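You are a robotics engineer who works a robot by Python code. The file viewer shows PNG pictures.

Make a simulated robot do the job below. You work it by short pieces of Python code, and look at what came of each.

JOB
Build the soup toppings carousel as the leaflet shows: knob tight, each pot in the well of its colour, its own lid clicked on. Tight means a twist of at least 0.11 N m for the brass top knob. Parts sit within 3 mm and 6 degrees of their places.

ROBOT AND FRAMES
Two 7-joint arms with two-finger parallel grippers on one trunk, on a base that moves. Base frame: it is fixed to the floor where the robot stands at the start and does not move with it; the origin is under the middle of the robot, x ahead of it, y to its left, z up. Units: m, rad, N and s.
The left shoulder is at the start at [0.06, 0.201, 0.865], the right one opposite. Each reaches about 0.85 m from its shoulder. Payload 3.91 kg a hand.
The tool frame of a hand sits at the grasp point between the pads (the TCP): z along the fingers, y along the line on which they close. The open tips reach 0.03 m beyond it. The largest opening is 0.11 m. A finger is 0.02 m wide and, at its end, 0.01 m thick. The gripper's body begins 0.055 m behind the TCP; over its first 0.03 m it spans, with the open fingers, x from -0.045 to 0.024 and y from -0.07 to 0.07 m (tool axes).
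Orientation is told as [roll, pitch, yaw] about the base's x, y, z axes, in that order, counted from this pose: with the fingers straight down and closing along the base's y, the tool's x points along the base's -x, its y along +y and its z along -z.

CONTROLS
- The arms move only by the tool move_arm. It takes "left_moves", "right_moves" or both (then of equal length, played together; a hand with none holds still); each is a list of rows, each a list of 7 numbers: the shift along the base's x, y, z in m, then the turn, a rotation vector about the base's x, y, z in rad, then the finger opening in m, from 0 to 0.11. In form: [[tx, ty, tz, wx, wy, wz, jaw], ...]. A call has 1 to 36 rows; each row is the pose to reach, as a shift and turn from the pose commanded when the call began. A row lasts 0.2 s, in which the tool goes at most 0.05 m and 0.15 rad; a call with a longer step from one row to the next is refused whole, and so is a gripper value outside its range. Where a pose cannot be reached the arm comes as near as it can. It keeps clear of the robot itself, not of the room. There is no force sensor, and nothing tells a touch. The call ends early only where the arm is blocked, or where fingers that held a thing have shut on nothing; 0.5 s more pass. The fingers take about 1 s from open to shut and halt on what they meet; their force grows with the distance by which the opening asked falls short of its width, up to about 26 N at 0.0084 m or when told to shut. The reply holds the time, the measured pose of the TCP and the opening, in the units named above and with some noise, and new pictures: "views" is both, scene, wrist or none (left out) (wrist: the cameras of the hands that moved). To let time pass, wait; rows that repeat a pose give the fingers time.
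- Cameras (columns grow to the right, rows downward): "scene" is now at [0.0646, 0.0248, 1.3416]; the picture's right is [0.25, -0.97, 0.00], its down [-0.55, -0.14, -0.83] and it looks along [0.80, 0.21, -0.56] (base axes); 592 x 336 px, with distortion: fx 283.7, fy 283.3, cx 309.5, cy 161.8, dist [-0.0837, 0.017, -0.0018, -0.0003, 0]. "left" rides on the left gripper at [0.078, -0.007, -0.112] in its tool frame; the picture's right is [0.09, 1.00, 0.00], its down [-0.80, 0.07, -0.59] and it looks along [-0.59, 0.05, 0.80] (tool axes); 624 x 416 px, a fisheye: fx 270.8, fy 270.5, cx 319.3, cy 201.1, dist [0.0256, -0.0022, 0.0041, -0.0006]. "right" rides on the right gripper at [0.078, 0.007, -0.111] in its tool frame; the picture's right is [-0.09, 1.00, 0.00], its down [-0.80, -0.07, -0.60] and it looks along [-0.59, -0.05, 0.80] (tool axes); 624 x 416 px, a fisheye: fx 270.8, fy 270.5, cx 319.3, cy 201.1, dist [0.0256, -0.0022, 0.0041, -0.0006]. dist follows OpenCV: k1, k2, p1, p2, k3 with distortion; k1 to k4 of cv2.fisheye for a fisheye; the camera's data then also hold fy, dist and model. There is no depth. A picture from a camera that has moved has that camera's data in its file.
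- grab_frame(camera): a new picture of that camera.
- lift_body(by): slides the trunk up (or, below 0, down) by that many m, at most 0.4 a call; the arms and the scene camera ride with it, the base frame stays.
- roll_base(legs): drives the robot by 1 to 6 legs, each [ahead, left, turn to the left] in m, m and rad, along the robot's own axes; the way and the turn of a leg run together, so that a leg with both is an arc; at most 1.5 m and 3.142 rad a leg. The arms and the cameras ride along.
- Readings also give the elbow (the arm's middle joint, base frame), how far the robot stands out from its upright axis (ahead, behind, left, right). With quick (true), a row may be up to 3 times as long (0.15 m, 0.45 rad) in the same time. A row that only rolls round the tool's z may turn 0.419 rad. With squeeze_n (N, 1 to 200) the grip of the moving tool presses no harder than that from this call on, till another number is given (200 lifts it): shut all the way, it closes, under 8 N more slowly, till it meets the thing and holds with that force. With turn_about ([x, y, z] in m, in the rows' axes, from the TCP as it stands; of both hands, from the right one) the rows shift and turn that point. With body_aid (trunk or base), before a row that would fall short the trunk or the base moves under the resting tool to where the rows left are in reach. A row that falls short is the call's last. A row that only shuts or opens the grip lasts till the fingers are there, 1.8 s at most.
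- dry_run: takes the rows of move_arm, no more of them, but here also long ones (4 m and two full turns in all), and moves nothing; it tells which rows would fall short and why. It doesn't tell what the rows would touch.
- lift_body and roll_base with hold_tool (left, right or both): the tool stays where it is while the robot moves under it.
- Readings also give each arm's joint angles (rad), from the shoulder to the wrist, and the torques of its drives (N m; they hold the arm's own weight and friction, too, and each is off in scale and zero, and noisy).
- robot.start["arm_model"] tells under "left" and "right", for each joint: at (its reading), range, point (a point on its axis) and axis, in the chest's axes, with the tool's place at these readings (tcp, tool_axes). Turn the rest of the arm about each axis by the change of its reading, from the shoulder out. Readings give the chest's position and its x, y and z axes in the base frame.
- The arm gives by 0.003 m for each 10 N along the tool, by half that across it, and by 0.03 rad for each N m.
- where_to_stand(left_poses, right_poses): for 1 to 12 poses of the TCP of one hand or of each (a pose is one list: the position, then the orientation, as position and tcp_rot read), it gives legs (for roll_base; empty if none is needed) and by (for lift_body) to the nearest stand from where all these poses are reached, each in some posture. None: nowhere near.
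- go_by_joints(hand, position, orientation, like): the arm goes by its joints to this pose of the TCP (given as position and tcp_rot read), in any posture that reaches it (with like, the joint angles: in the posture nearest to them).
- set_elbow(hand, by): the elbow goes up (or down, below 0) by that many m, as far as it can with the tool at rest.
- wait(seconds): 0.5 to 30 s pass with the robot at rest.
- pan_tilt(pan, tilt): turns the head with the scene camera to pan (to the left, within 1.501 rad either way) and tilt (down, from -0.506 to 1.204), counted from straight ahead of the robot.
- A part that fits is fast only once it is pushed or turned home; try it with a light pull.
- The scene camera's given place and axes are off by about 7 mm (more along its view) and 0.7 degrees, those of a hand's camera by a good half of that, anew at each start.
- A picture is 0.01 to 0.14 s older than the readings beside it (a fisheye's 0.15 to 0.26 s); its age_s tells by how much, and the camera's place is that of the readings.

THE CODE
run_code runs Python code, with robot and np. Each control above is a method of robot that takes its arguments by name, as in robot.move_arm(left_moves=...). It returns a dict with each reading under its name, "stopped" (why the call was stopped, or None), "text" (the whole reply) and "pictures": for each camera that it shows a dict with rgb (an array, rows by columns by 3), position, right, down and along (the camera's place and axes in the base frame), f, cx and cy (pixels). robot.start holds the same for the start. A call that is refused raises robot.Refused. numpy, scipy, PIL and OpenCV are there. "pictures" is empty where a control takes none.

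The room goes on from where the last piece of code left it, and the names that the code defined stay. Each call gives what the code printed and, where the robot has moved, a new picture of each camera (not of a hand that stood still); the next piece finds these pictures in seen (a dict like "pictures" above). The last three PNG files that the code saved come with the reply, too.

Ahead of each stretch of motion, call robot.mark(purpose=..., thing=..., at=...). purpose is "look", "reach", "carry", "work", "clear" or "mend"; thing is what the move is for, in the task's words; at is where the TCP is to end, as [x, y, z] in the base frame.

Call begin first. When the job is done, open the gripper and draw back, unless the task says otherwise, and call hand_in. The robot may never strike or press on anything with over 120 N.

Request:
begin()

```text
The code runs in /workdir/runs/start0.
t: 0.0
left_position: [0.4646, 0.3474, 1.0195]
left_tcp_rot: [0.001, 0.001, 0.001]
left_width: 0.1099
left_joint angles: [-0.009, 0.295, -0.058, 1.065, -0.339, 1.754, -0.113]
left_joint torques: [-5.43, -9.77, 2.43, -3.99, -0.02, -0.16, -0.04]
left_elbow: [0.1571, 0.3108, 1.1706]
right_position: [0.4433, -0.0444, 1.1011]
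right_tcp_rot: [0.0, 0.002, -0.001]
right_width: 0.1102
right_joint angles: [-0.735, 0.569, -0.162, 0.759, -0.223, 2.007, 0.513]
right_joint torques: [-3.02, -9.64, 0.88, -5.75, -0.11, 0.11, -0.01]
right_elbow: [0.1957, -0.1836, 1.1744]
trunk travel left (down, up): [-0.309, 0.281]
robot x, y, heading: [-0.0012, -0.0007, -0.004]
stands out: [0.51, 0.287, 0.417, 0.298]
chest position: [0.0009, 0.0003, 0.864]
chest axes: [[1.0, 0.0, -0.0018], [0.0, 1.0, -0.0007], [0.0018, 0.0007, 1.0]]
head pan, tilt: [0.253, 0.597]
at 0 s; pictures: scene, right, left
```

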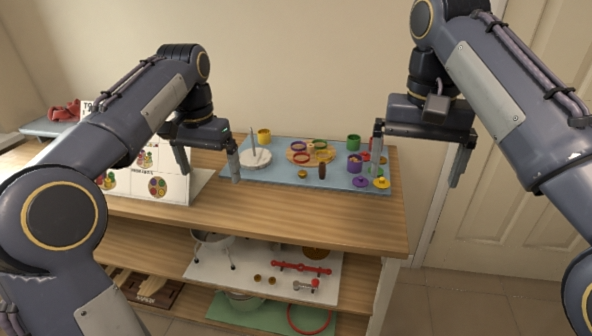

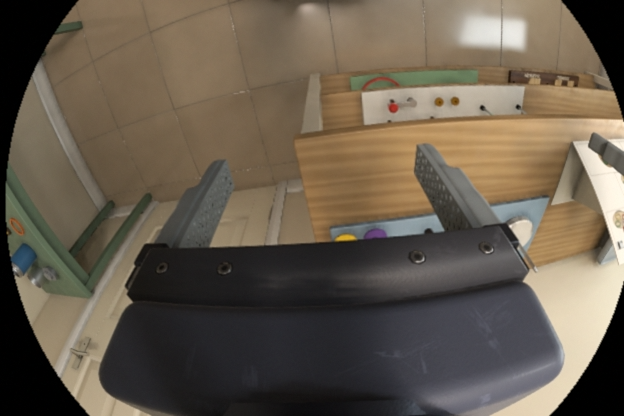

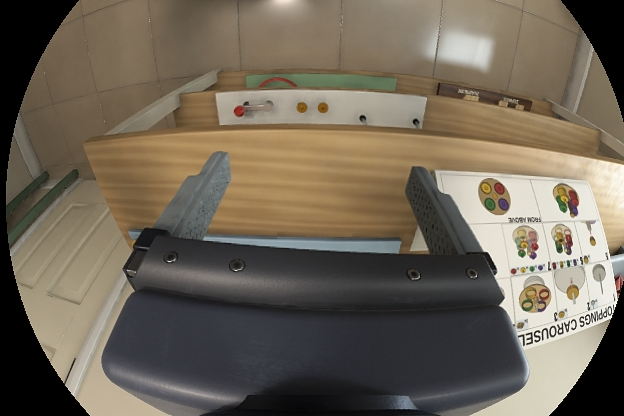

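```python
from PIL import Image
import cv2, json
print(robot.start.keys())
def save(img,name,box=None,s=3,rot=False):
    a=img['rgb'] if isinstance(img,dict) else img
    im=Image.fromarray(np.asarray(a).astype(np.uint8))
    if box: im=im.crop(box)
    im=im.resize((int(im.width*s),int(im.height*s)),Image.LANCZOS)
    if rot: im=im.rotate(180)
    im.save(name)
P=robot.start['pictures']
print({k:(v if k!='rgb' else v.shape) for k,v in P['scene'].items()})
print({k:(v if k!='rgb' else v.shape) for k,v in P['left'].items()})
print(robot.start['arm_model'])
save(P['scene'],'a.png',(200,110,420,210),6)
save(P['left'],'b.png',(424,150,624,360),5,True)
```

```text
dict_keys(['stopped', 'text', 't', 'left_position', 'left_tcp_rot', 'left_width', 'left_joint angles', 'left_joint torques', 'left_elbow', 'right_position', 'right_tcp_rot', 'right_width', 'right_joint angles', 'right_joint torques', 'right_elbow', 'trunk travel left (down, up)', 'robot x, y, heading', 'stands out', 'chest position', 'chest axes', 'head pan, tilt', 'pictures', 'arm_model'])
{'position': array([0.0646, 0.0248, 1.3416]), 'right': array([ 2.505e-01, -9.681e-01,  3.000e-04]), 'down': array([-0.5457, -0.1414, -0.826 ]), 'along': array([ 0.7997,  0.2068, -0.5637]), 'f': 283.7, 'cx': 309.5, 'cy': 161.8, 'fy': 283.3, 'dist': array([-0.0837,  0.017 , -0.0018, -0.0003,  0.    ]), 'model': 'radial', 'age_s': 0.044, 'rgb': (336, 592, 3)}
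{'position': array([0.3867, 0.3406, 1.1299]), 'right': array([-8.860e-02,  9.961e-01, -7.000e-04]), 'down': array([0.8022, 0.0718, 0.5928]), 'along': array([ 0.5905,  0.052 , -0.8054]), 'f': 270.8, 'cx': 319.3, 'cy': 201.1, 'fy': 270.5, 'dist': array([ 0.0256, -0.0022,  0.0041, -0.0006]), 'model': 'fisheye', 'age_s': 0.224, 'rgb': (416, 624, 3)}
{'left': {'at': [-0.00803, 0.29479, -0.0576, 1.06517, -0.33877, 1.75318, -0.11397], 'range': [[-2.25147, 2.25147], [-1.46608, 2.05949], [-2.56563, 2.56563], [0.03491, 2.6529], [-2.86234, 2.86234], [-2.00713, 2.00713], [-3.00197, 3.00197]], 'point': [[0.0587, 0.1457, -0.1507], [0.0584, 0.2008, 0.0005], [0.0877, 0.2338, 0.0918], [0.1561, 0.3107, 0.3048], [0.2536, 0.3219, 0.3232], [0.4608, 0.3456, 0.3623], [0.461, 0.3456, 0.2923]], 'axis': [[-0.0017, 0.3422, 0.9396], [0.0086, 0.9396, -0.3422], [-0.289, -0.3253, -0.9004], [-0.0465, 0.9442, -0.3262], [-0.9765, -0.1117, -0.1842], [-0.1137, 0.9935, 0.0005], [-0.0027, -0.0008, 1.0]], 'slides': [False, False, False, False, False, False, False], 'tcp': [0.4614, 0.3457, 0.1573], 'tool_axes': [[-1.0, -0.0001, -0.0027], [-0.0001, 1.0, 0.0008], [0.0027, 0.0008, -1.0]]}, 'right': {'at': [-0.73478, 0.56828, -0.16179, 0.75939, -0.22393, 2.00765, 0.51348], 'range': [[-2.25147, 2.25147], [-1.46608, 2.05949], [-2.56563, 2.56563], [0.03491, 2.6529], [-2.86234, 2.86234], [-2.00713, 2.00713], [-3.00197, 3.00197]], 'point': [[0.0587, -0.1467, -0.151], [0.0584, -0.202, 0.0002], [0.0988, -0.197, 0.0931], [0.1929, -0.1854, 0.3099], [0.2716, -0.141, 0.3523], [0.4388, -0.0466, 0.4426], [0.439, -0.0466, 0.3726]], 'axis': [[0.0017, 0.3436, -0.9391], [-0.6709, 0.6968, 0.2537], [0.3977, 0.0493, 0.9162], [-0.5613, 0.803, 0.2005], [0.7881, 0.4447, 0.4256], [-0.4912, 0.871, -0.0006], [0.0026, 0.0008, -1.0]], 'slides':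 [False, False, False, False, False, False, False], 'tcp': [0.4393, -0.0465, 0.2376], 'tool_axes': [[-1.0, -0.0001, -0.0026], [-0.0001, 1.0, 0.0008], [0.0026, 0.0008, -1.0]]}}
at 0 s; pictures: a.png, b.png
```

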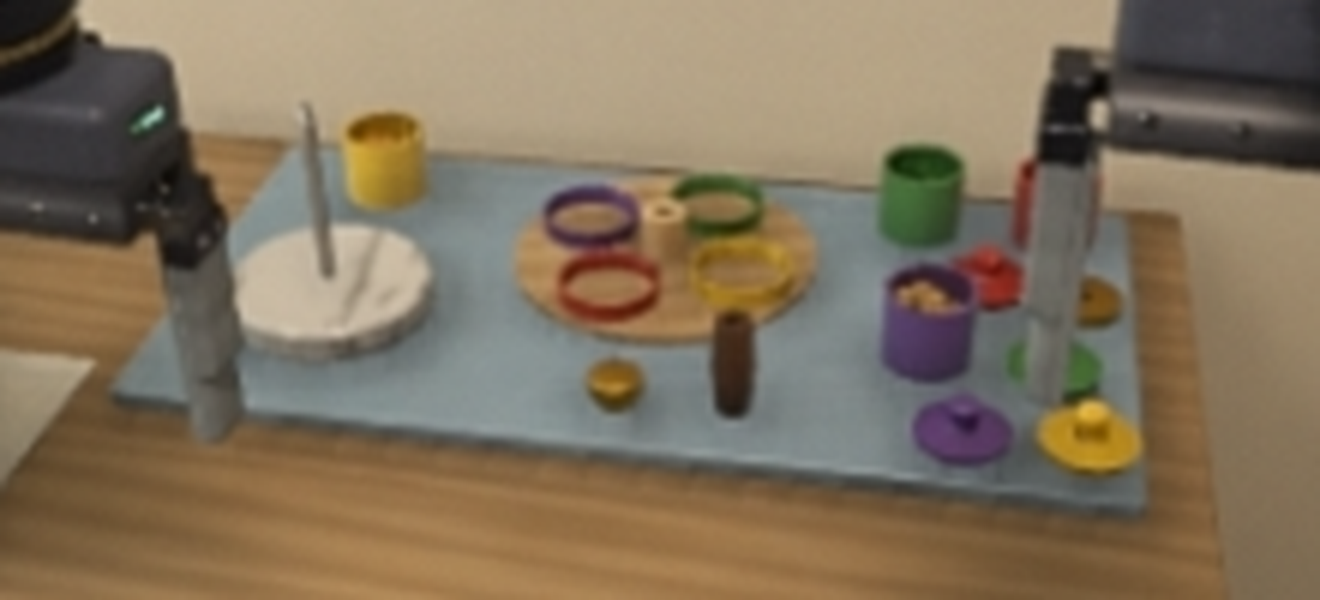

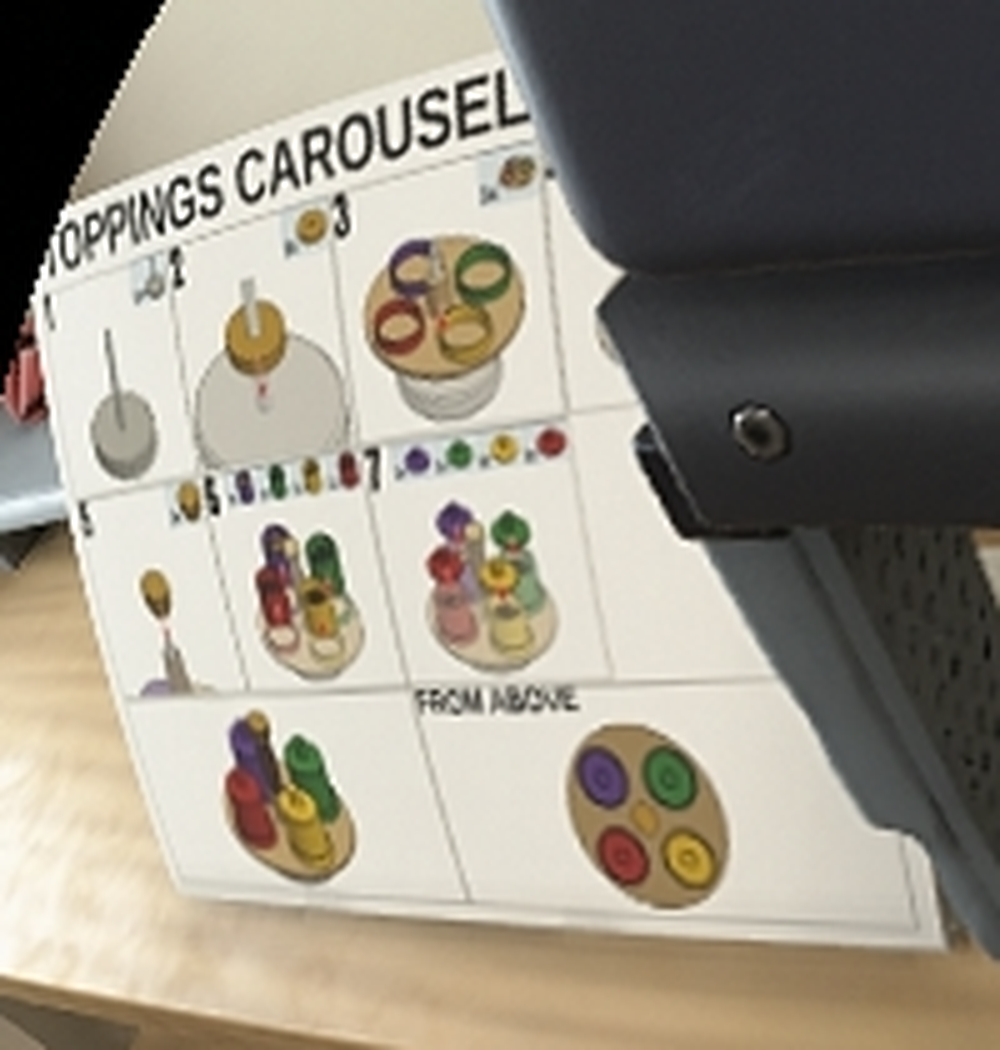

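```python
from scipy.spatial.transform import Rotation as Rot
from scipy.optimize import least_squares
np.set_printoptions(precision=4,suppress=True,linewidth=160)
def Kof(c): return np.array([[c['f'],0,c['cx']],[0,c.get('fy',c['f']),c['cy']],[0,0,1.]])
def Rof(c):
    R=np.array([c['right'],c['down'],c['along']],float).T
    u,s,vt=np.linalg.svd(R); return u@vt
def rays(c,uv):
    uv=np.asarray(uv,float).reshape(-1,1,2)
    if c['model']=='fisheye':
        x=(uv[:,0,0]-c['cx'])/c['f']; y=(uv[:,0,1]-c['cy'])/c['fy']
        td=np.hypot(x,y); t=td.copy(); k=c['dist']
        for _ in range(20):
            t=td/(1+k[0]*t**2+k[1]*t**4+k[2]*t**6+k[3]*t**8)
        s=np.sin(t)/np.maximum(td,1e-9)
        d=np.stack([x*s,y*s,np.cos(t)],1)
    else:
        p=cv2.undistortPointsIter(uv,Kof(c),np.asarray(c['dist'],float),None,None,(cv2.TERM_CRITERIA_COUNT,50,0))[:,0]
        d=np.c_[p,np.ones(len(p))]; d/=np.linalg.norm(d,axis=1,keepdims=True)
    return d@Rof(c).T
def proj(c,X):
    X=np.asarray(X,float).reshape(-1,3)
    p=(X-np.asarray(c['position']))@Rof(c)
    if c['model']=='fisheye':
        r=np.hypot(p[:,0],p[:,1]); t=np.arctan2(r,p[:,2]); k=c['dist']
        td=t*(1+k[0]*t**2+k[1]*t**4+k[2]*t**6+k[3]*t**8)
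        s=td/np.maximum(r,1e-12)
        return np.stack([c['cx']+c['f']*p[:,0]*s,c['cy']+c['fy']*p[:,1]*s],1)
    x=p[:,0]/p[:,2]; y=p[:,1]/p[:,2]; k1,k2,p1,p2,k3=c['dist']; r2=x*x+y*y
    g=1+k1*r2+k2*r2**2+k3*r2**3
    xd=x*g+2*p1*x*y+p2*(r2+2*x*x); yd=y*g+p1*(r2+2*y*y)+2*p2*x*y
    return np.stack([c['cx']+c['f']*xd,c['cy']+c['fy']*yd],1)
def onz(c,uv,z):
    d=rays(c,uv); o=np.asarray(c['position']); return o+d*((z-o[2])/d[:,2:3])
def tri(obs):
    A=np.zeros((3,3)); b=np.zeros(3); L=[]
    for c,uv in obs:
        d=rays(c,uv)[0]; M=np.eye(3)-np.outer(d,d); A+=M; b+=M@np.asarray(c['position']); L.append((M,np.asarray(c['position'])))
    X=np.linalg.solve(A,b)
    return X,[round(float(np.linalg.norm(M@(X-o))),4) for M,o in L]
def avg(cam,n=6):
    fr=[robot.grab_frame(camera=cam)['pictures'][cam] for _ in range(n)]
    c=dict(fr[-1]); c['rgb']=np.mean([f['rgb'].astype(float) for f in fr],0)
    for k in ['position','right','down','along']: c[k]=np.mean([f[k] for f in fr],0)
    return c
r=robot.grab_frame(camera='scene'); print(r.keys()); print(r['text'])
S0=avg('scene'); L0=avg('left'); R0=avg('right')
print(tri([(S0,(408,254)),(R0,(295,139)),(L0,(84,143))]))
print(tri([(S0,(391,193)),(R0,(330,228))]))
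print(tri([(S0,(219,176)),(R0,(549,197))]))
save(S0,'a.png',None,2.5); save(R0,'b.png',None,2.2); save(L0,'c.png',None,2.2)
```

```text
dict_keys(['stopped', 'text', 'taken', 'pictures'])
taken
(array([ 0.5639, -0.1018,  0.7483]), [0.0031, 0.0046, 0.0033])
(array([ 0.7406, -0.0486,  0.7962]), [0.0012, 0.0012])
(array([0.7084, 0.5007, 0.785 ]), [0.0061, 0.0061])
at 0 s; pictures: a.png, b.png, c.png
```

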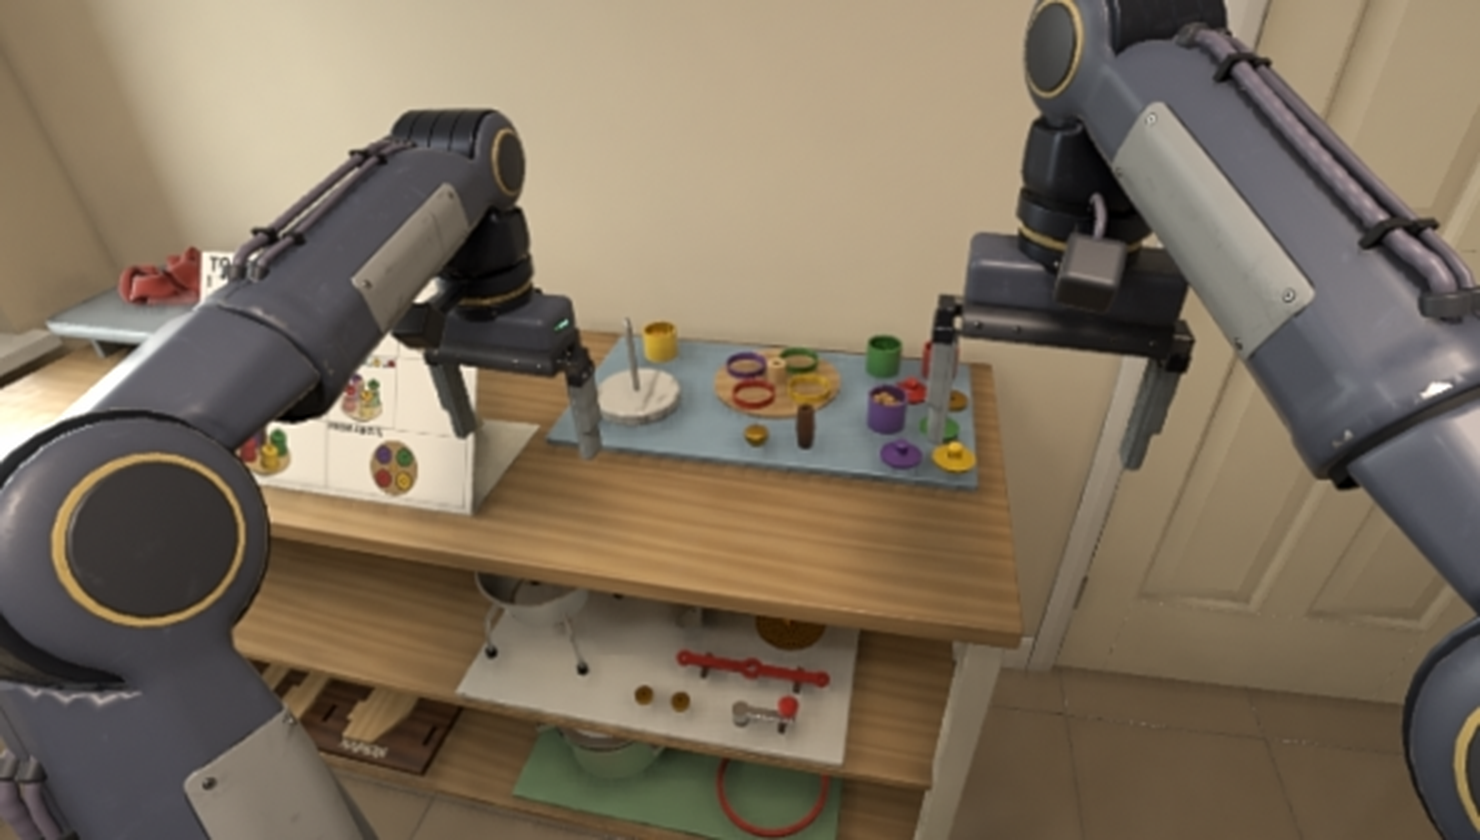

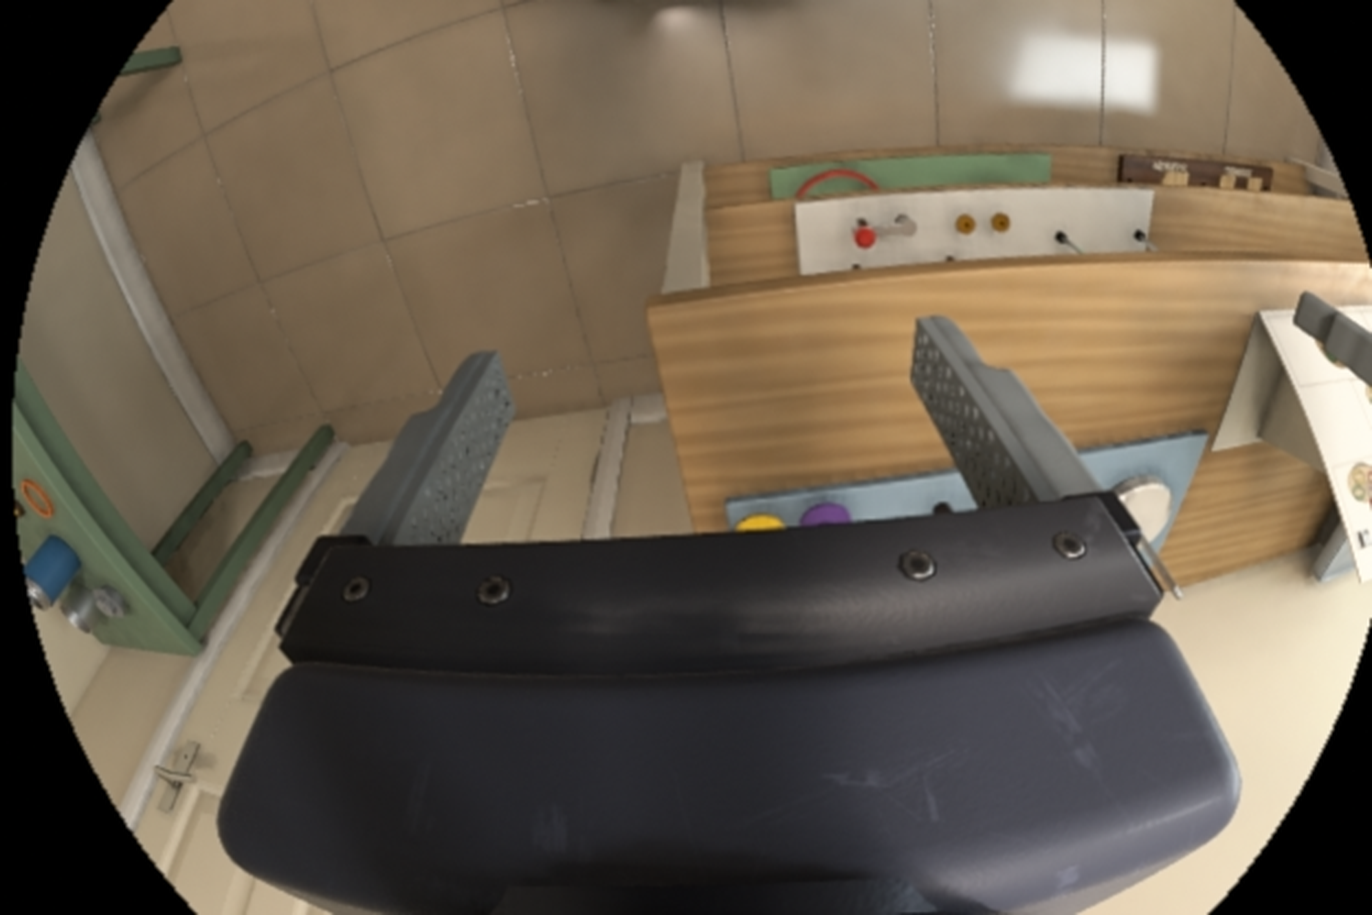

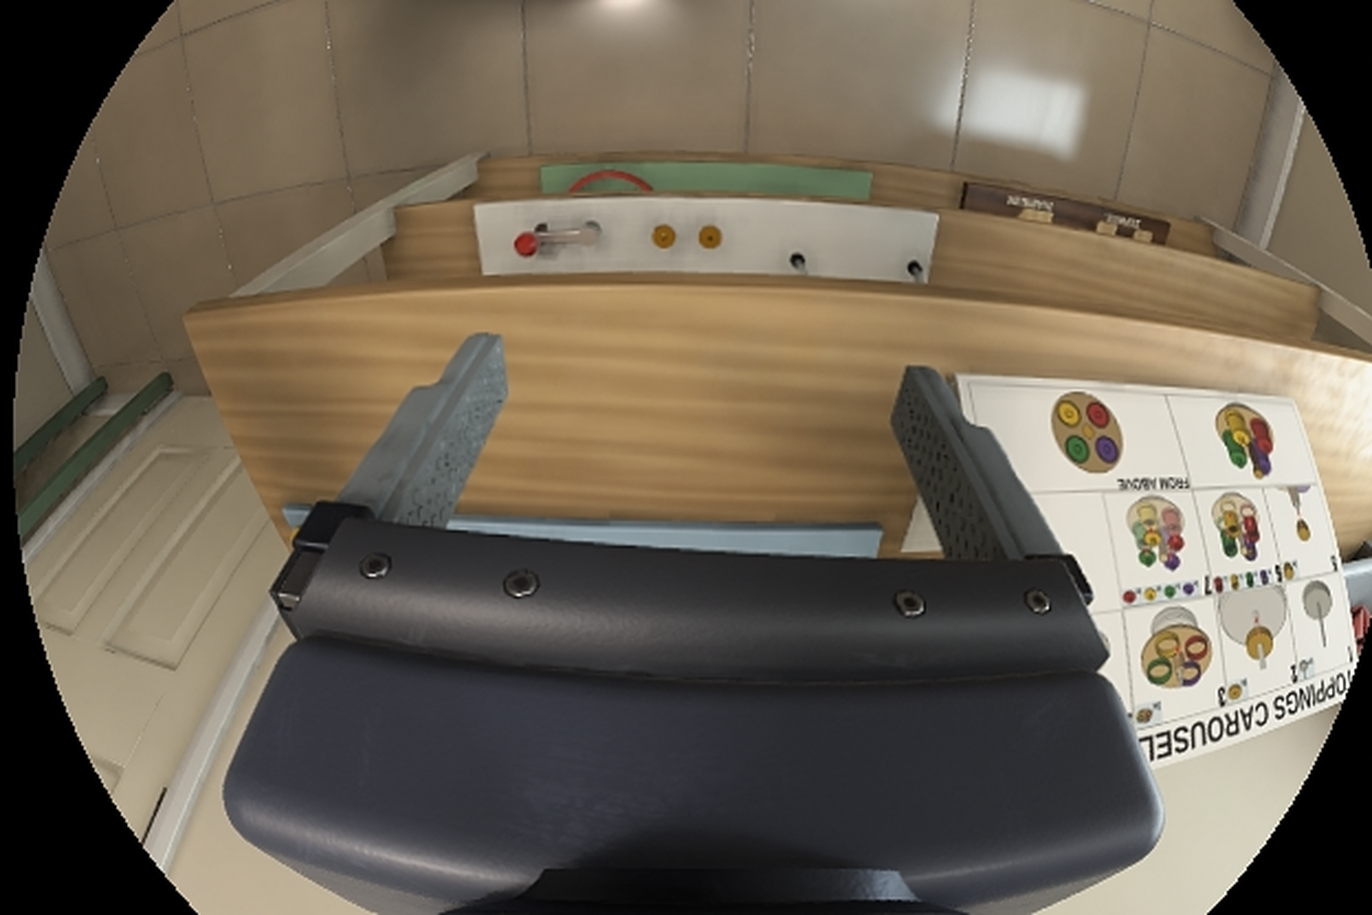

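```python
def up(p,s,o=(0,0)): return ((p[0]+.5)/s-.5+o[0],(p[1]+.5)/s-.5+o[1])
for n,ob in dict(corner=[(S0,up((1022,634),2.5)),(R0,up((648,308),2.2)),(L0,up((184,315),2.2))],
  matFR=[(S0,up((977,484),2.5)),(R0,up((727,501),2.2)),(L0,up((283,508),2.2))],
  matFL=[(S0,up((547,439),2.5)),(R0,up((1208,434),2.2)),(L0,up((882,527),2.2))],
  leafFR=[(S0,up((472,513),2.5)),(R0,up((1259,312),2.2)),(L0,up((956,374),2.2))],
  leafBR=[(S0,up((539,425),2.5)),(R0,up((1212,450),2.2)),(L0,up((902,551),2.2))],
  red=[(S0,up((789,706),2.5)),(R0,up((864,237),2.2)),(L0,up((526,244),2.2))],
  ).items(): print(n,tri(ob))
z=0.77
for n,p in dict(base=(330,295),yel=(385,193),tray=(665,262),knob=(615,395),sleeve=(732,408),green=(920,225),red=(1055,235),purple=(927,358),lidR=(990,285),washer=(1092,303),lidG=(1055,370),lidP=(962,436),lidY=(1090,445),matBR=(1130,213),matBL=(298,148),tabBR=(1178,215)).items():
    print(n,onz(S0,up(p,6,(200,110)),z)[0])
print(onz(S0,[up((300,530),2.5),up((1022,634),2.5)],0.765))
save(S0,'a.png',(200,110,420,210),6)
```

```text
corner (array([ 0.5642, -0.1028,  0.7498]), [0.0033, 0.0041, 0.0024])
matFR (array([ 0.7721, -0.0496,  0.7649]), [0.0039, 0.0036, 0.0012])
matFL (array([0.7264, 0.5225, 0.769 ]), [0.0083, 0.004, 0.0044])
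leafFR (array([0.5711, 0.5382, 0.7664]), [0.0082, 0.0033, 0.0056])
leafBR (array([0.7592, 0.5538, 0.7633]), [0.0074, 0.0028, 0.005])
red (array([0.6022, 0.1494, 0.4673]), [0.006, 0.0047, 0.0029])
base [0.8443 0.433  0.77  ]
yel [0.9673 0.4471 0.77  ]
tray [0.9313 0.2454 0.77  ]
knob [0.791  0.2382 0.77  ]
sleeve [0.7957 0.1726 0.77  ]
green [1.0158 0.0969 0.77  ]
red [1.0255 0.011  0.77  ]
purple [0.8698 0.0741 0.77  ]
lidR [0.956  0.0461 0.77  ]
washer [ 0.9516 -0.0159  0.77  ]
lidG [0.8763 0.0016 0.77  ]
lidP [0.8024 0.0467 0.77  ]
lidY [ 0.8115 -0.0213  0.77  ]
matBR [ 1.066  -0.0354  0.77  ]
matBL [1.0104 0.5299 0.77  ]
tabBR [ 1.0716 -0.0664  0.77  ]
[[ 0.4871  0.7129  0.765 ]
 [ 0.5533 -0.1026  0.765 ]]
at 0 s; pictures: a.png
```

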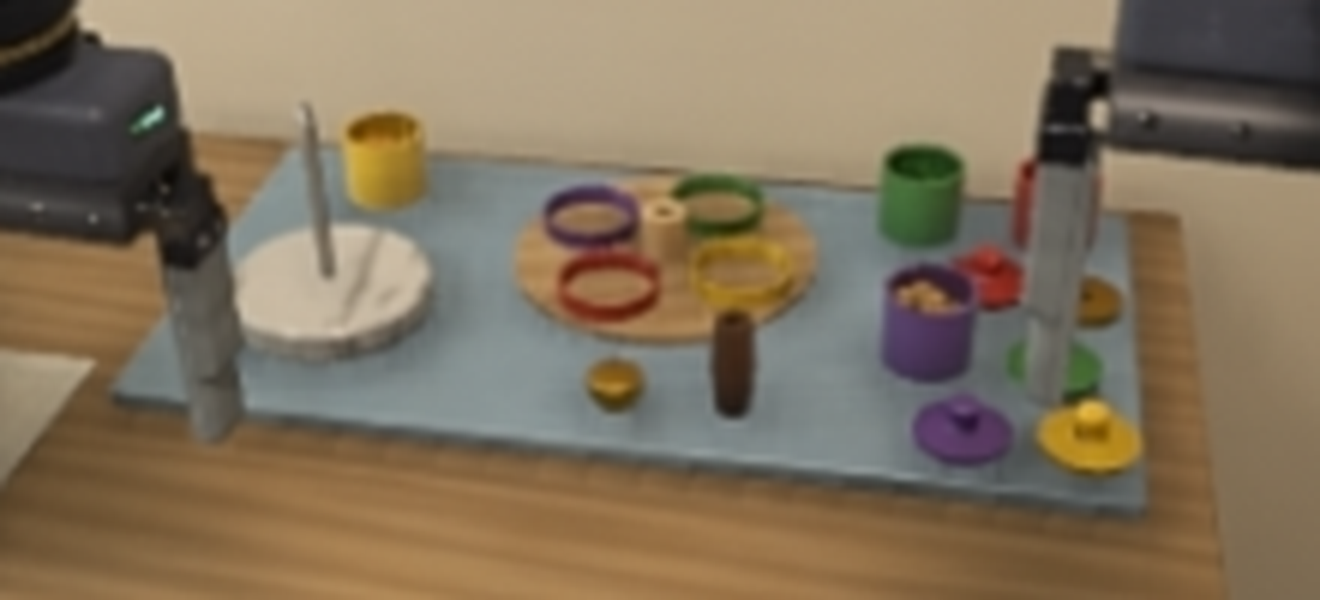

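```python
a=0.081; U=np.array([np.cos(a),np.sin(a),0]); V=np.array([-np.sin(a),np.cos(a),0])
def uv(X): X=np.atleast_2d(X); return np.c_[X@U,X@V,X[:,2]]
print('wall foot',uv(onz(S0,[up((1060,668),2.5),up((1340,702),2.5),up((1010,668),2.5)],0)),uv(onz(R0,[up((650,394),2.2),up((560,413),2.2)],0)))
print('leg foot',uv(onz(R0,[up((683,163),2.2),up((703,162),2.2)],0)),uv(onz(L0,[up((487,153),2.2)],0)))
print('edge',uv(onz(L0,[up((184,315),2.2),up((700,287),2.2),up((1200,335),2.2)],0.757)))
print('low shelf',uv(onz(L0,[up((500,156),2.2),up((700,155),2.2),up((1000,182),2.2)],0.17)))
for z in (0.15,0.3): print('base front',onz(R0,[(250,0),(280,2),(310,3),(340,2),(370,0)],z))
print(robot.where_to_stand(right_poses=[[1.02,0.01,0.82,0,-0.3,0],[0.844,0.433,0.96,0,0,0],[0.967,0.447,0.82,0,-0.3,0.4],[0.95,-0.016,0.795,0,0,0]]))
g=np.clip(R0['rgb']*2,0,255); save(g,'a.png',(200,0,420,40),6)
save(L0,'b.png',(424,150,624,360),6,True)
```

```text
wall foot [[ 1.0934 -0.4431  0.    ]
 [ 1.085  -1.0462  0.    ]
 [ 1.0772 -0.3322  0.    ]] [[ 1.0765 -0.3166  0.    ]
 [ 1.0911 -0.5502  0.    ]]
leg foot [[ 0.5558 -0.1403  0.    ]
 [ 0.5605 -0.1009  0.    ]] [[ 0.5648 -0.1009  0.    ]]
edge [[ 0.5537 -0.1392  0.757 ]
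 [ 0.5588  0.307   0.757 ]
 [ 0.5682  0.7374  0.757 ]]
low shelf [[ 0.5491 -0.0176  0.17  ]
 [ 0.5614  0.3039  0.17  ]
 [ 0.5674  0.8103  0.17  ]]
base front [[ 0.2256 -0.2762  0.15  ]
 [ 0.2521 -0.1687  0.15  ]
 [ 0.2693 -0.0625  0.15  ]
 [ 0.2737  0.0442  0.15  ]
 [ 0.2693  0.1527  0.15  ]]
base front [[ 0.2454 -0.2424  0.3   ]
 [ 0.2682 -0.1501  0.3   ]
 [ 0.2829 -0.0589  0.3   ]
 [ 0.2867  0.0327  0.3   ]
 [ 0.2829  0.1259  0.3   ]]
{'stopped': None, 'text': 'legs: [[0.225, 0.225, 0.0], [0.0, 0.0, 1.047]]\nby: 0.2', 'legs': [[0.225, 0.225, 0.0], [0.0, 0.0, 1.047]], 'by': 0.2, 'pictures': {}}
at 0 s; pictures: scene, a.png, b.png
```

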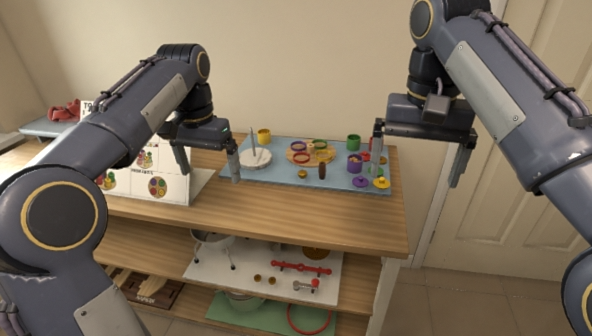

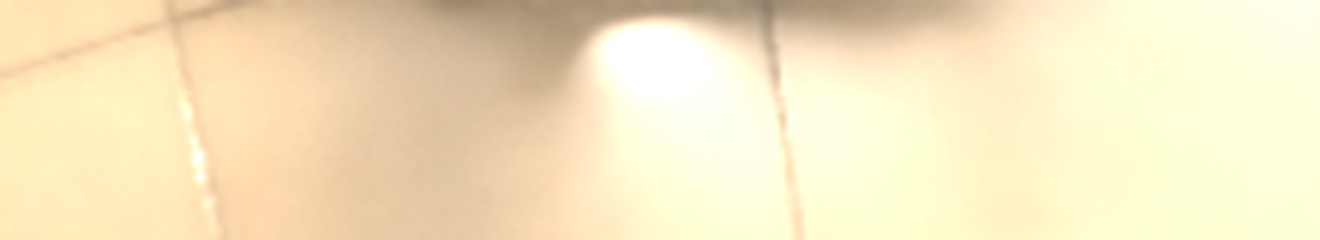

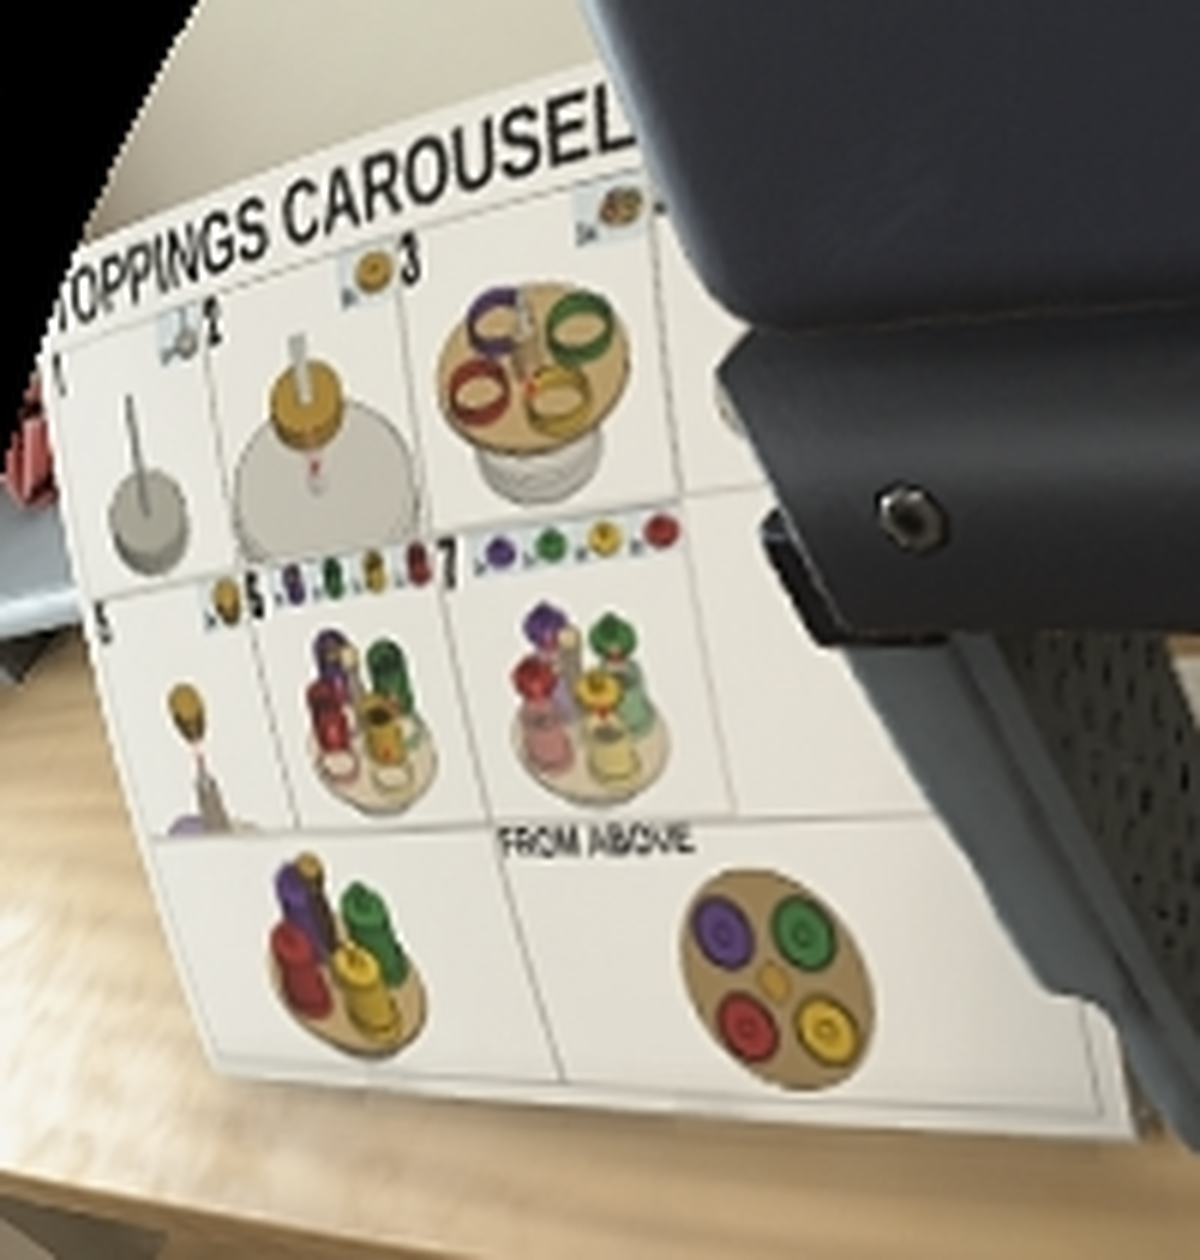

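```python
robot.mark(purpose='look',thing='room between the base and the sideboard',at=list(robot.start['right_position']))
r=robot.pan_tilt(pan=0.0,tilt=1.2); print(r['text'])
S1=avg('scene'); save(S1,'a.png',None,2.5)
```

```text
t: 1.4
left_position: [0.4649, 0.3475, 1.0197]
left_tcp_rot: [-0.001, 0.003, 0.001]
left_width: 0.1099
left_joint angles: [-0.007, 0.297, -0.058, 1.063, -0.339, 1.756, -0.115]
left_joint torques: [-5.29, -9.82, 2.4, -3.98, -0.06, -0.16, -0.03]
left_elbow: [0.1606, 0.3101, 1.1699]
right_position: [0.443, -0.0444, 1.101]
right_tcp_rot: [-0.001, 0.002, -0.001]
right_width: 0.1102
right_joint angles: [-0.735, 0.567, -0.162, 0.761, -0.223, 2.009, 0.513]
right_joint torques: [-3.13, -9.57, 1.01, -5.53, -0.11, 0.14, 0.01]
right_elbow: [0.1957, -0.1836, 1.1744]
trunk travel left (down, up): [-0.309, 0.281]
robot x, y, heading: [-0.0012, -0.0007, -0.004]
stands out: [0.51, 0.287, 0.417, 0.298]
chest position: [0.0008, 0.0003, 0.864]
chest axes: [[1.0, 0.0, -0.0018], [0.0, 1.0, -0.0007], [0.0018, 0.0007, 1.0]]
head pan, tilt: [-0.002, 1.201]
at 1 s; pictures: scene, a.png
```

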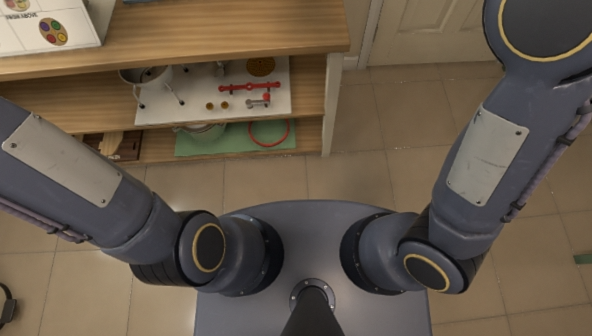

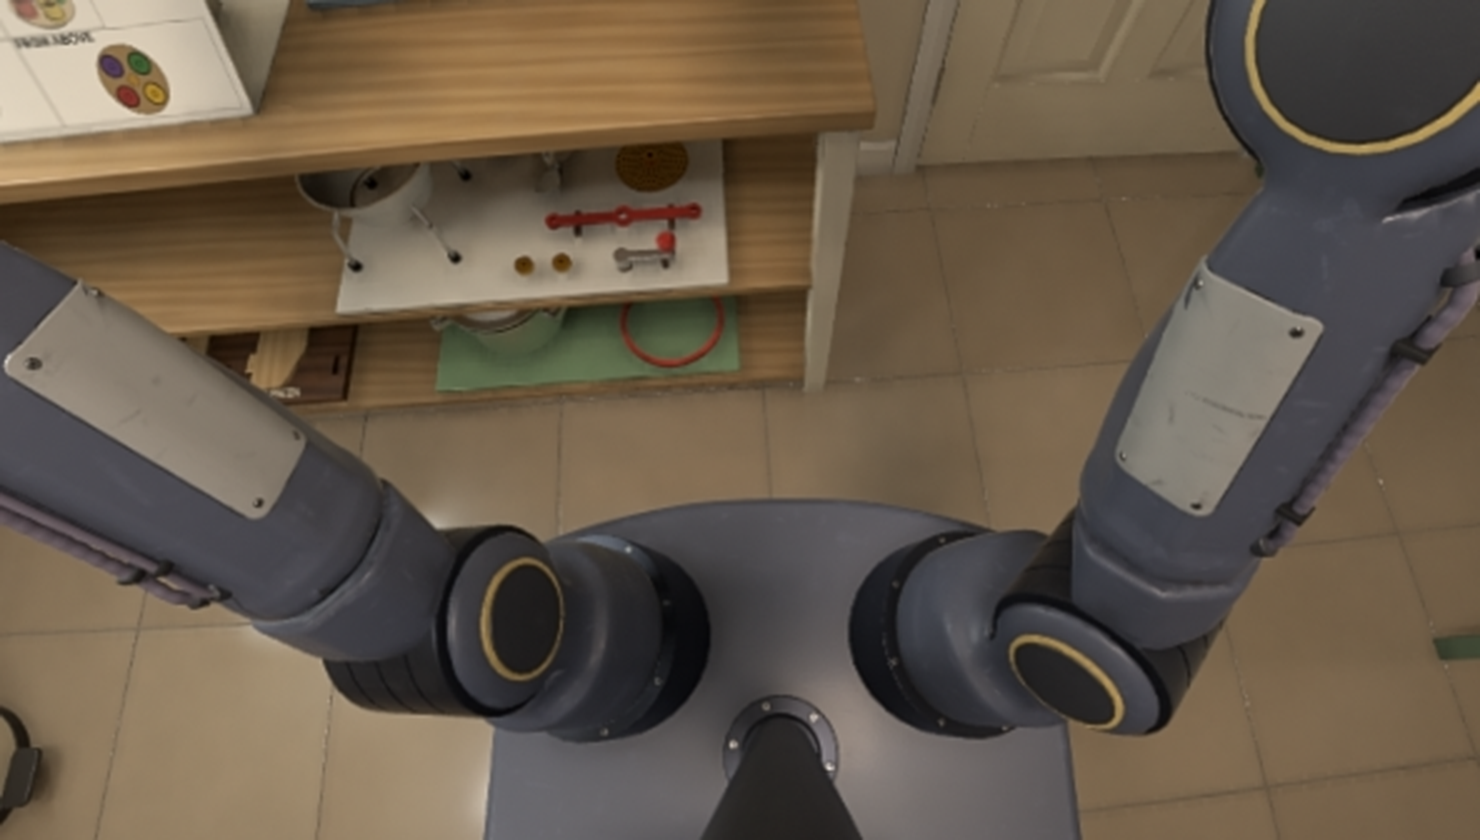

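```python
pts=[up(p,2.5) for p in [(550,540),(660,508),(780,498),(900,507),(990,530),(1068,730),(1080,835),(492,730),(484,835)]]
for z in (0.68,0.3,0.1): print(z,onz(S1,pts,z)[:,:2].round(3).tolist())
print(S1['position'])
for z in (0.68,0.3,0.1): print('wrist top edge',z,onz(R0,[(200,0),(260,0),(320,0),(380,0),(440,0)],z)[:,:2].round(3).tolist(),onz(L0,[(150,0),(200,0),(260,0),(320,0)],z)[:,:2].round(3).tolist())
print('edge',uv(onz(S1,[up((873,111),2.5),up((400,148),2.5),up((10,182),2.5)],0.757)))
print('leg',uv(onz(S1,[up((806,390),2.5),up((824,389),2.5)],0)))
print('floor things',onz(S1,[up((40,770),2.5),up((1437,648),2.5)],0))
AM=robot.start['arm_model']
def fk(hand,q):
    m=AM[hand]; R=np.eye(3); t=np.zeros(3); pts=[]
    for i in range(7):
        p=np.array(m['point'][i]); ax=np.array(m['axis'][i]); ax=ax/np.linalg.norm(ax)
        pts.append(R@p+t)
        Ri=cv2.Rodrigues(ax*(q[i]-m['at'][i]))[0]; ti=p-Ri@p
        t=R@ti+t; R=R@Ri
    return R@np.array(m['tcp'])+t, R@np.array(m['tool_axes']).T, np.array(pts)
R00=np.diag([-1.,1,-1])
def Rrpy(rpy): return Rot.from_euler('xyz',rpy).as_matrix()@R00
def rpyR(R): return Rot.from_matrix(R@R00).as_euler('xyz')
def ik(hand,X,R,q0,chest,w=0.002):
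    cp,cR=chest; Xl=cR.T@(np.asarray(X)-cp); Rl=cR.T@R
    lo,hi=np.array(AM[hand]['range']).T; lo=lo+0.03; hi=hi-0.03
    q0=np.clip(q0,lo+1e-3,hi-1e-3)
    def f(q):
        p,Rr,_=fk(hand,q); return np.r_[p-Xl,0.2*Rot.from_matrix(Rr@Rl.T).as_rotvec(),w*(q-q0)]
    s=least_squares(f,q0,bounds=(lo,hi)); e=f(s.x)
    return s.x,np.linalg.norm(e[:3]),np.linalg.norm(e[3:6])/0.2
print(robot.where_to_stand(right_poses=[[1.02,0.01,0.82,0,-0.3,0]],left_poses=[[0.967,0.447,0.82,0,-0.3,0.]])['text'])
print(robot.where_to_stand(right_poses=[[1.0,0.01,0.82,0,0,0]],left_poses=[[0.967,0.447,0.82,0,0,0.]])['text'])
```

```text
0.68 [[0.142, 0.196], [0.171, 0.101], [0.18, -0.005], [0.172, -0.111], [0.15, -0.189], [-0.015, -0.238], [-0.093, -0.238], [-0.014, 0.229], [-0.092, 0.227]]
0.3 [[0.211, 0.317], [0.258, 0.163], [0.273, -0.008], [0.259, -0.18], [0.224, -0.306], [-0.044, -0.385], [-0.17, -0.386], [-0.042, 0.37], [-0.168, 0.367]]
0.1 [[0.247, 0.381], [0.303, 0.196], [0.321, -0.01], [0.305, -0.216], [0.263, -0.368], [-0.059, -0.463], [-0.21, -0.464], [-0.057, 0.445], [-0.208, 0.441]]
[0.0311 0.0008 1.2937]
wrist top edge 0.68 [[0.273, -0.252], [0.299, -0.139], [0.313, -0.032], [0.317, 0.076], [0.311, 0.193]] [[0.328, 0.053], [0.341, 0.147], [0.346, 0.246], [0.342, 0.337]]
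wrist top edge 0.3 [[0.206, -0.406], [0.251, -0.211], [0.276, -0.028], [0.283, 0.157], [0.271, 0.358]] [[0.279, -0.19], [0.302, -0.016], [0.312, 0.166], [0.305, 0.335]]
wrist top edge 0.1 [[0.171, -0.487], [0.226, -0.249], [0.256, -0.026], [0.265, 0.2], [0.251, 0.444]] [[0.253, -0.318], [0.282, -0.102], [0.293, 0.124], [0.285, 0.333]]
edge [[ 0.5393 -0.1412  0.757 ]
 [ 0.5367  0.3241  0.757 ]
 [ 0.5435  0.7387  0.757 ]]
leg [[ 0.5566 -0.1082  0.    ]
 [ 0.5558 -0.1439  0.    ]]
floor things [[-0.1625  1.2953  0.    ]
 [ 0.0448 -1.2271  0.    ]]
legs: None
by: None
legs: None
by: None
at 1 s; pictures: scene
```

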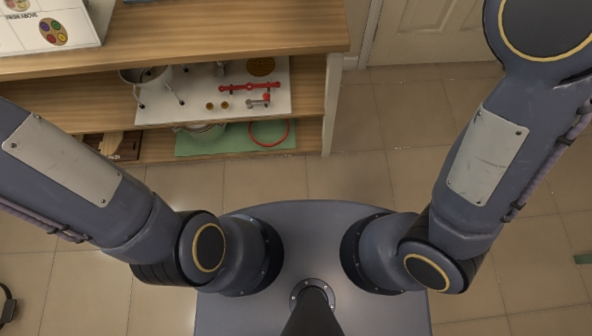

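```python
for x in (0.8,0.85,0.88,0.91,0.94):
    print(x,robot.where_to_stand(right_poses=[[x,0.01,0.82,0,0,0]],left_poses=[[x-0.03,0.43,0.82,0,0,0.]])['text'].replace('\n',' '))
for t in (0.3,0.45,0.6):
    print(t,robot.where_to_stand(right_poses=[[1.02,0.01,0.82,0,-t,0],[0.844,0.433,0.96,0,0,0.4],[0.967,0.447,0.82,0,-t,0.4],[0.89,0.48,0.88,0,0,0.4]])['text'].replace('\n',' '))
```

```text
0.8 legs: [[0.225, 0.15, 0.0]] by: 0.1
0.85 legs: [[0.225, 0.225, 0.0]] by: 0.1
0.88 legs: [[0.225, 0.225, 0.0]] by: 0.1
0.91 legs: None by: None
0.94 legs: None by: None
0.3 legs: [[0.225, 0.3, 0.0], [0.0, 0.0, 1.047]] by: 0.2
0.45 legs: [[0.225, 0.225, 0.0], [0.0, 0.0, 1.047]] by: 0.2
0.6 legs: [[0.225, 0.3, 0.0], [0.0, 0.0, 1.047]] by: 0.2
at 1 s; pictures: scene
```

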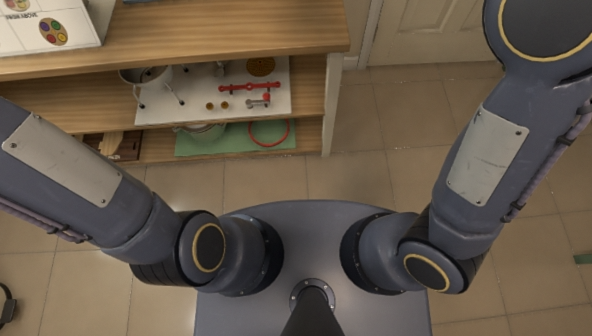

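```python
def Rz(a): return Rot.from_euler('z',a).as_matrix()
def RT(yaw,tilt=0): return Rrpy([0,-tilt,yaw])
keys={'red':((1.03,0.011,0.82),0,0.3),'yel':((0.975,0.447,0.82),0.4,0.3),'top':((0.85,0.433,0.99),0.4,0),'wash':((0.955,-0.016,0.795),0,0),'farwell':((0.905,0.46,0.85),0.4,0),'lidY':((0.81,-0.02,0.95),0,0),'knob':((0.79,0.24,0.99),0,0)}
for (bx,by,h) in [(0.22,0.29,0.8),(0.22,0.29,1.0),(0.22,0.25,1.0)]:
  for lift in (0.12,0.17,0.22):
    ch=(np.array([bx,by,0.864+lift]),Rz(h)); out=[]
    for n,(X,y,t) in keys.items():
        q,e,er=ik('right',X,RT(y,t),np.array([0.5,1.0,-0.16,0.76,-0.22,1.5,0.]),ch)
        out.append(f'{n} e{e*1000:.0f} j4 {q[3]:.2f} j6 {q[5]:.2f}')
    print(bx,by,h,lift,' | '.join(out))
```

```text
0.22 0.29 0.8 0.12 red e0 j4 0.85 j6 0.90 | yel e0 j4 1.04 j6 0.80 | top e0 j4 1.14 j6 1.40 | wash e0 j4 0.89 j6 1.14 | farwell e0 j4 0.99 j6 1.19 | lidY e0 j4 1.45 j6 1.17 | knob e0 j4 1.65 j6 1.24
0.22 0.29 0.8 0.17 red e0 j4 0.85 j6 0.81 | yel e0 j4 1.04 j6 0.71 | top e0 j4 1.23 j6 1.26 | wash e0 j4 0.88 j6 1.05 | farwell e0 j4 1.02 j6 1.09 | lidY e0 j4 1.52 j6 1.03 | knob e0 j4 1.74 j6 1.09
0.22 0.29 0.8 0.22 red e0 j4 0.82 j6 0.74 | yel e0 j4 1.02 j6 0.63 | top e0 j4 1.30 j6 1.14 | wash e0 j4 0.84 j6 0.99 | farwell e0 j4 1.02 j6 1.00 | lidY e0 j4 1.56 j6 0.90 | knob e0 j4 1.81 j6 0.93
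0.22 0.29 1.0 0.12 red e0 j4 0.86 j6 0.90 | yel e0 j4 1.21 j6 0.71 | top e0 j4 1.29 j6 1.34 | wash e0 j4 0.88 j6 1.14 | farwell e0 j4 1.18 j6 1.10 | lidY e0 j4 1.42 j6 1.18 | knob e0 j4 1.72 j6 1.22
0.22 0.29 1.0 0.17 red e0 j4 0.86 j6 0.81 | yel e0 j4 1.21 j6 0.61 | top e0 j4 1.38 j6 1.20 | wash e0 j4 0.88 j6 1.06 | farwell e0 j4 1.20 j6 0.99 | lidY e0 j4 1.49 j6 1.05 | knob e0 j4 1.81 j6 1.05
0.22 0.29 1.0 0.22 red e0 j4 0.84 j6 0.74 | yel e0 j4 1.19 j6 0.53 | top e0 j4 1.45 j6 1.06 | wash e0 j4 0.84 j6 0.99 | farwell e0 j4 1.20 j6 0.90 | lidY e0 j4 1.54 j6 0.92 | knob e0 j4 1.88 j6 0.89
0.22 0.25 1.0 0.12 red e0 j4 0.96 j6 0.84 | yel e0 j4 1.12 j6 0.76 | top e0 j4 1.20 j6 1.37 | wash e0 j4 0.99 j6 1.08 | farwell e0 j4 1.08 j6 1.15 | lidY e0 j4 1.51 j6 1.15 | knob e0 j4 1.71 j6 1.22
0.22 0.25 1.0 0.17 red e0 j4 0.96 j6 0.75 | yel e0 j4 1.12 j6 0.66 | top e0 j4 1.30 j6 1.23 | wash e0 j4 0.98 j6 1.00 | farwell e0 j4 1.10 j6 1.04 | lidY e0 j4 1.58 j6 1.01 | knob e0 j4 1.80 j6 1.06
0.22 0.25 1.0 0.22 red e0 j4 0.93 j6 0.68 | yel e0 j4 1.10 j6 0.58 | top e0 j4 1.36 j6 1.10 | wash e0 j4 0.95 j6 0.93 | farwell e0 j4 1.10 j6 0.95 | lidY e0 j4 1.63 j6 0.88 | knob e0 j4 1.86 j6 0.90
at 1 s; pictures: none, as the robot has not moved
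```

```python
robot.mark(purpose='reach',thing='the carousel parts on the sideboard',at=[0.555,0.557,1.2])
r=robot.lift_body(by=0.1)
th=0.8; M=np.array([[np.sin(th),-(1-np.cos(th))],[1-np.cos(th),np.sin(th)]])/th
al=np.linalg.solve(M,[0.13,0.24]); print(al)
r=robot.roll_base(legs=[[float(al[0]),float(al[1]),th]]); print(r['text'])
```

```text
[0.219  0.1751]
t: 6.0
left_position: [0.1972, 0.8138, 1.1203]
left_tcp_rot: [-0.002, 0.003, 0.807]
left_width: 0.1099
left_joint angles: [-0.007, 0.297, -0.058, 1.063, -0.339, 1.756, -0.113]
left_joint torques: [-5.19, -9.68, 2.37, -4.26, -0.03, -0.11, -0.03]
left_elbow: [0.0117, 0.5672, 1.2685]
right_position: [0.4648, 0.529, 1.2004]
right_tcp_rot: [-0.003, 0.002, 0.808]
right_width: 0.1102
right_joint angles: [-0.737, 0.571, -0.168, 0.756, -0.222, 2.011, 0.511]
right_joint torques: [-2.86, -9.48, 0.88, -5.81, -0.08, 0.17, -0.02]
right_elbow: [0.3944, 0.2551, 1.2734]
trunk travel left (down, up): [-0.409, 0.181]
robot x, y, heading: [0.1263, 0.238, 0.803]
stands out: [0.511, 0.287, 0.417, 0.298]
chest position: [0.1266, 0.2404, 0.9633]
chest axes: [[0.6908, 0.723, -0.0019], [-0.723, 0.6908, -0.0009], [0.0007, 0.002, 1.0]]
head pan, tilt: [-0.002, 1.201]
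at 6 s; pictures: scene, right, left
```

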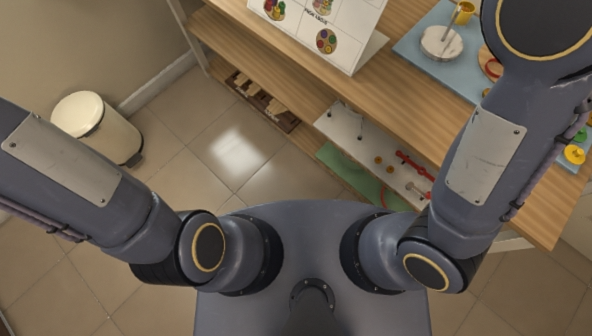

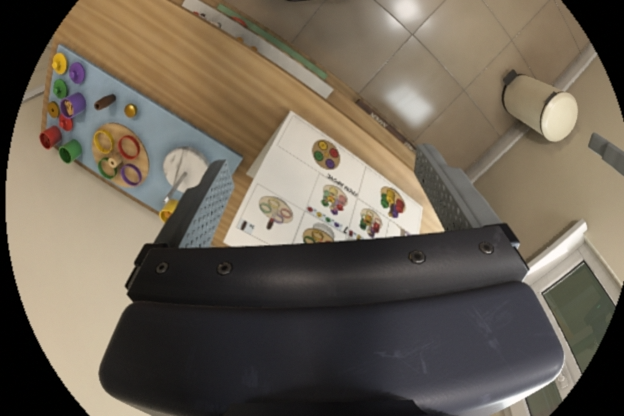

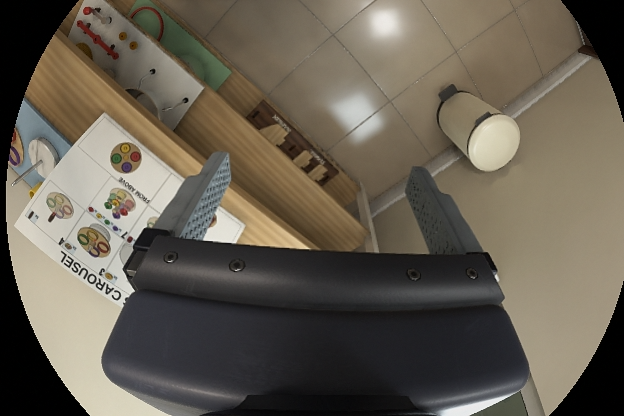

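```python
S2=avg('scene'); L2=avg('left'); R2=avg('right')
d=Rz(-0.806)[:2,:2]@np.array([0.213-0.1265,0.27-0.2395]); print(d)
r=robot.roll_base(legs=[[float(d[0]),float(d[1]),0.]]); print(r['stopped'])
robot.mark(purpose='look',thing='the leaflet and the parts',at=list(r['right_position']))
r=robot.pan_tilt(pan=-0.55,tilt=0.78); print(r['text'])
S3=avg('scene'); L3=avg('left'); R3=avg('right')
save(S3,'a.png',None,2.5); save(R3,'b.png',(20,10,440,250),3.5,True)
```

```text
[ 0.0819 -0.0413]
None
t: 8.8
left_position: [0.2812, 0.8448, 1.1191]
left_tcp_rot: [-0.001, 0.002, 0.809]
left_width: 0.1099
left_joint angles: [-0.009, 0.297, -0.058, 1.063, -0.339, 1.756, -0.113]
left_joint torques: [-5.19, -9.74, 2.1, -3.92, -0.02, -0.2, -0.07]
left_elbow: [0.0972, 0.5966, 1.2681]
right_position: [0.5494, 0.5589, 1.2007]
right_tcp_rot: [-0.002, 0.002, 0.811]
right_width: 0.1102
right_joint angles: [-0.737, 0.571, -0.168, 0.756, -0.222, 2.011, 0.511]
right_joint torques: [-3.2, -9.68, 0.85, -5.72, -0.14, 0.14, 0.0]
right_elbow: [0.4814, 0.2847, 1.2741]
trunk travel left (down, up): [-0.409, 0.181]
robot x, y, heading: [0.2139, 0.2699, 0.811]
stands out: [0.511, 0.287, 0.417, 0.298]
chest position: [0.2119, 0.27, 0.9644]
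chest axes: [[0.6896, 0.7242, -0.0018], [-0.7242, 0.6896, -0.0007], [0.0007, 0.0018, 1.0]]
head pan, tilt: [-0.55, 0.78]
at 9 s; pictures: scene, right, left, a.png, b.png
```

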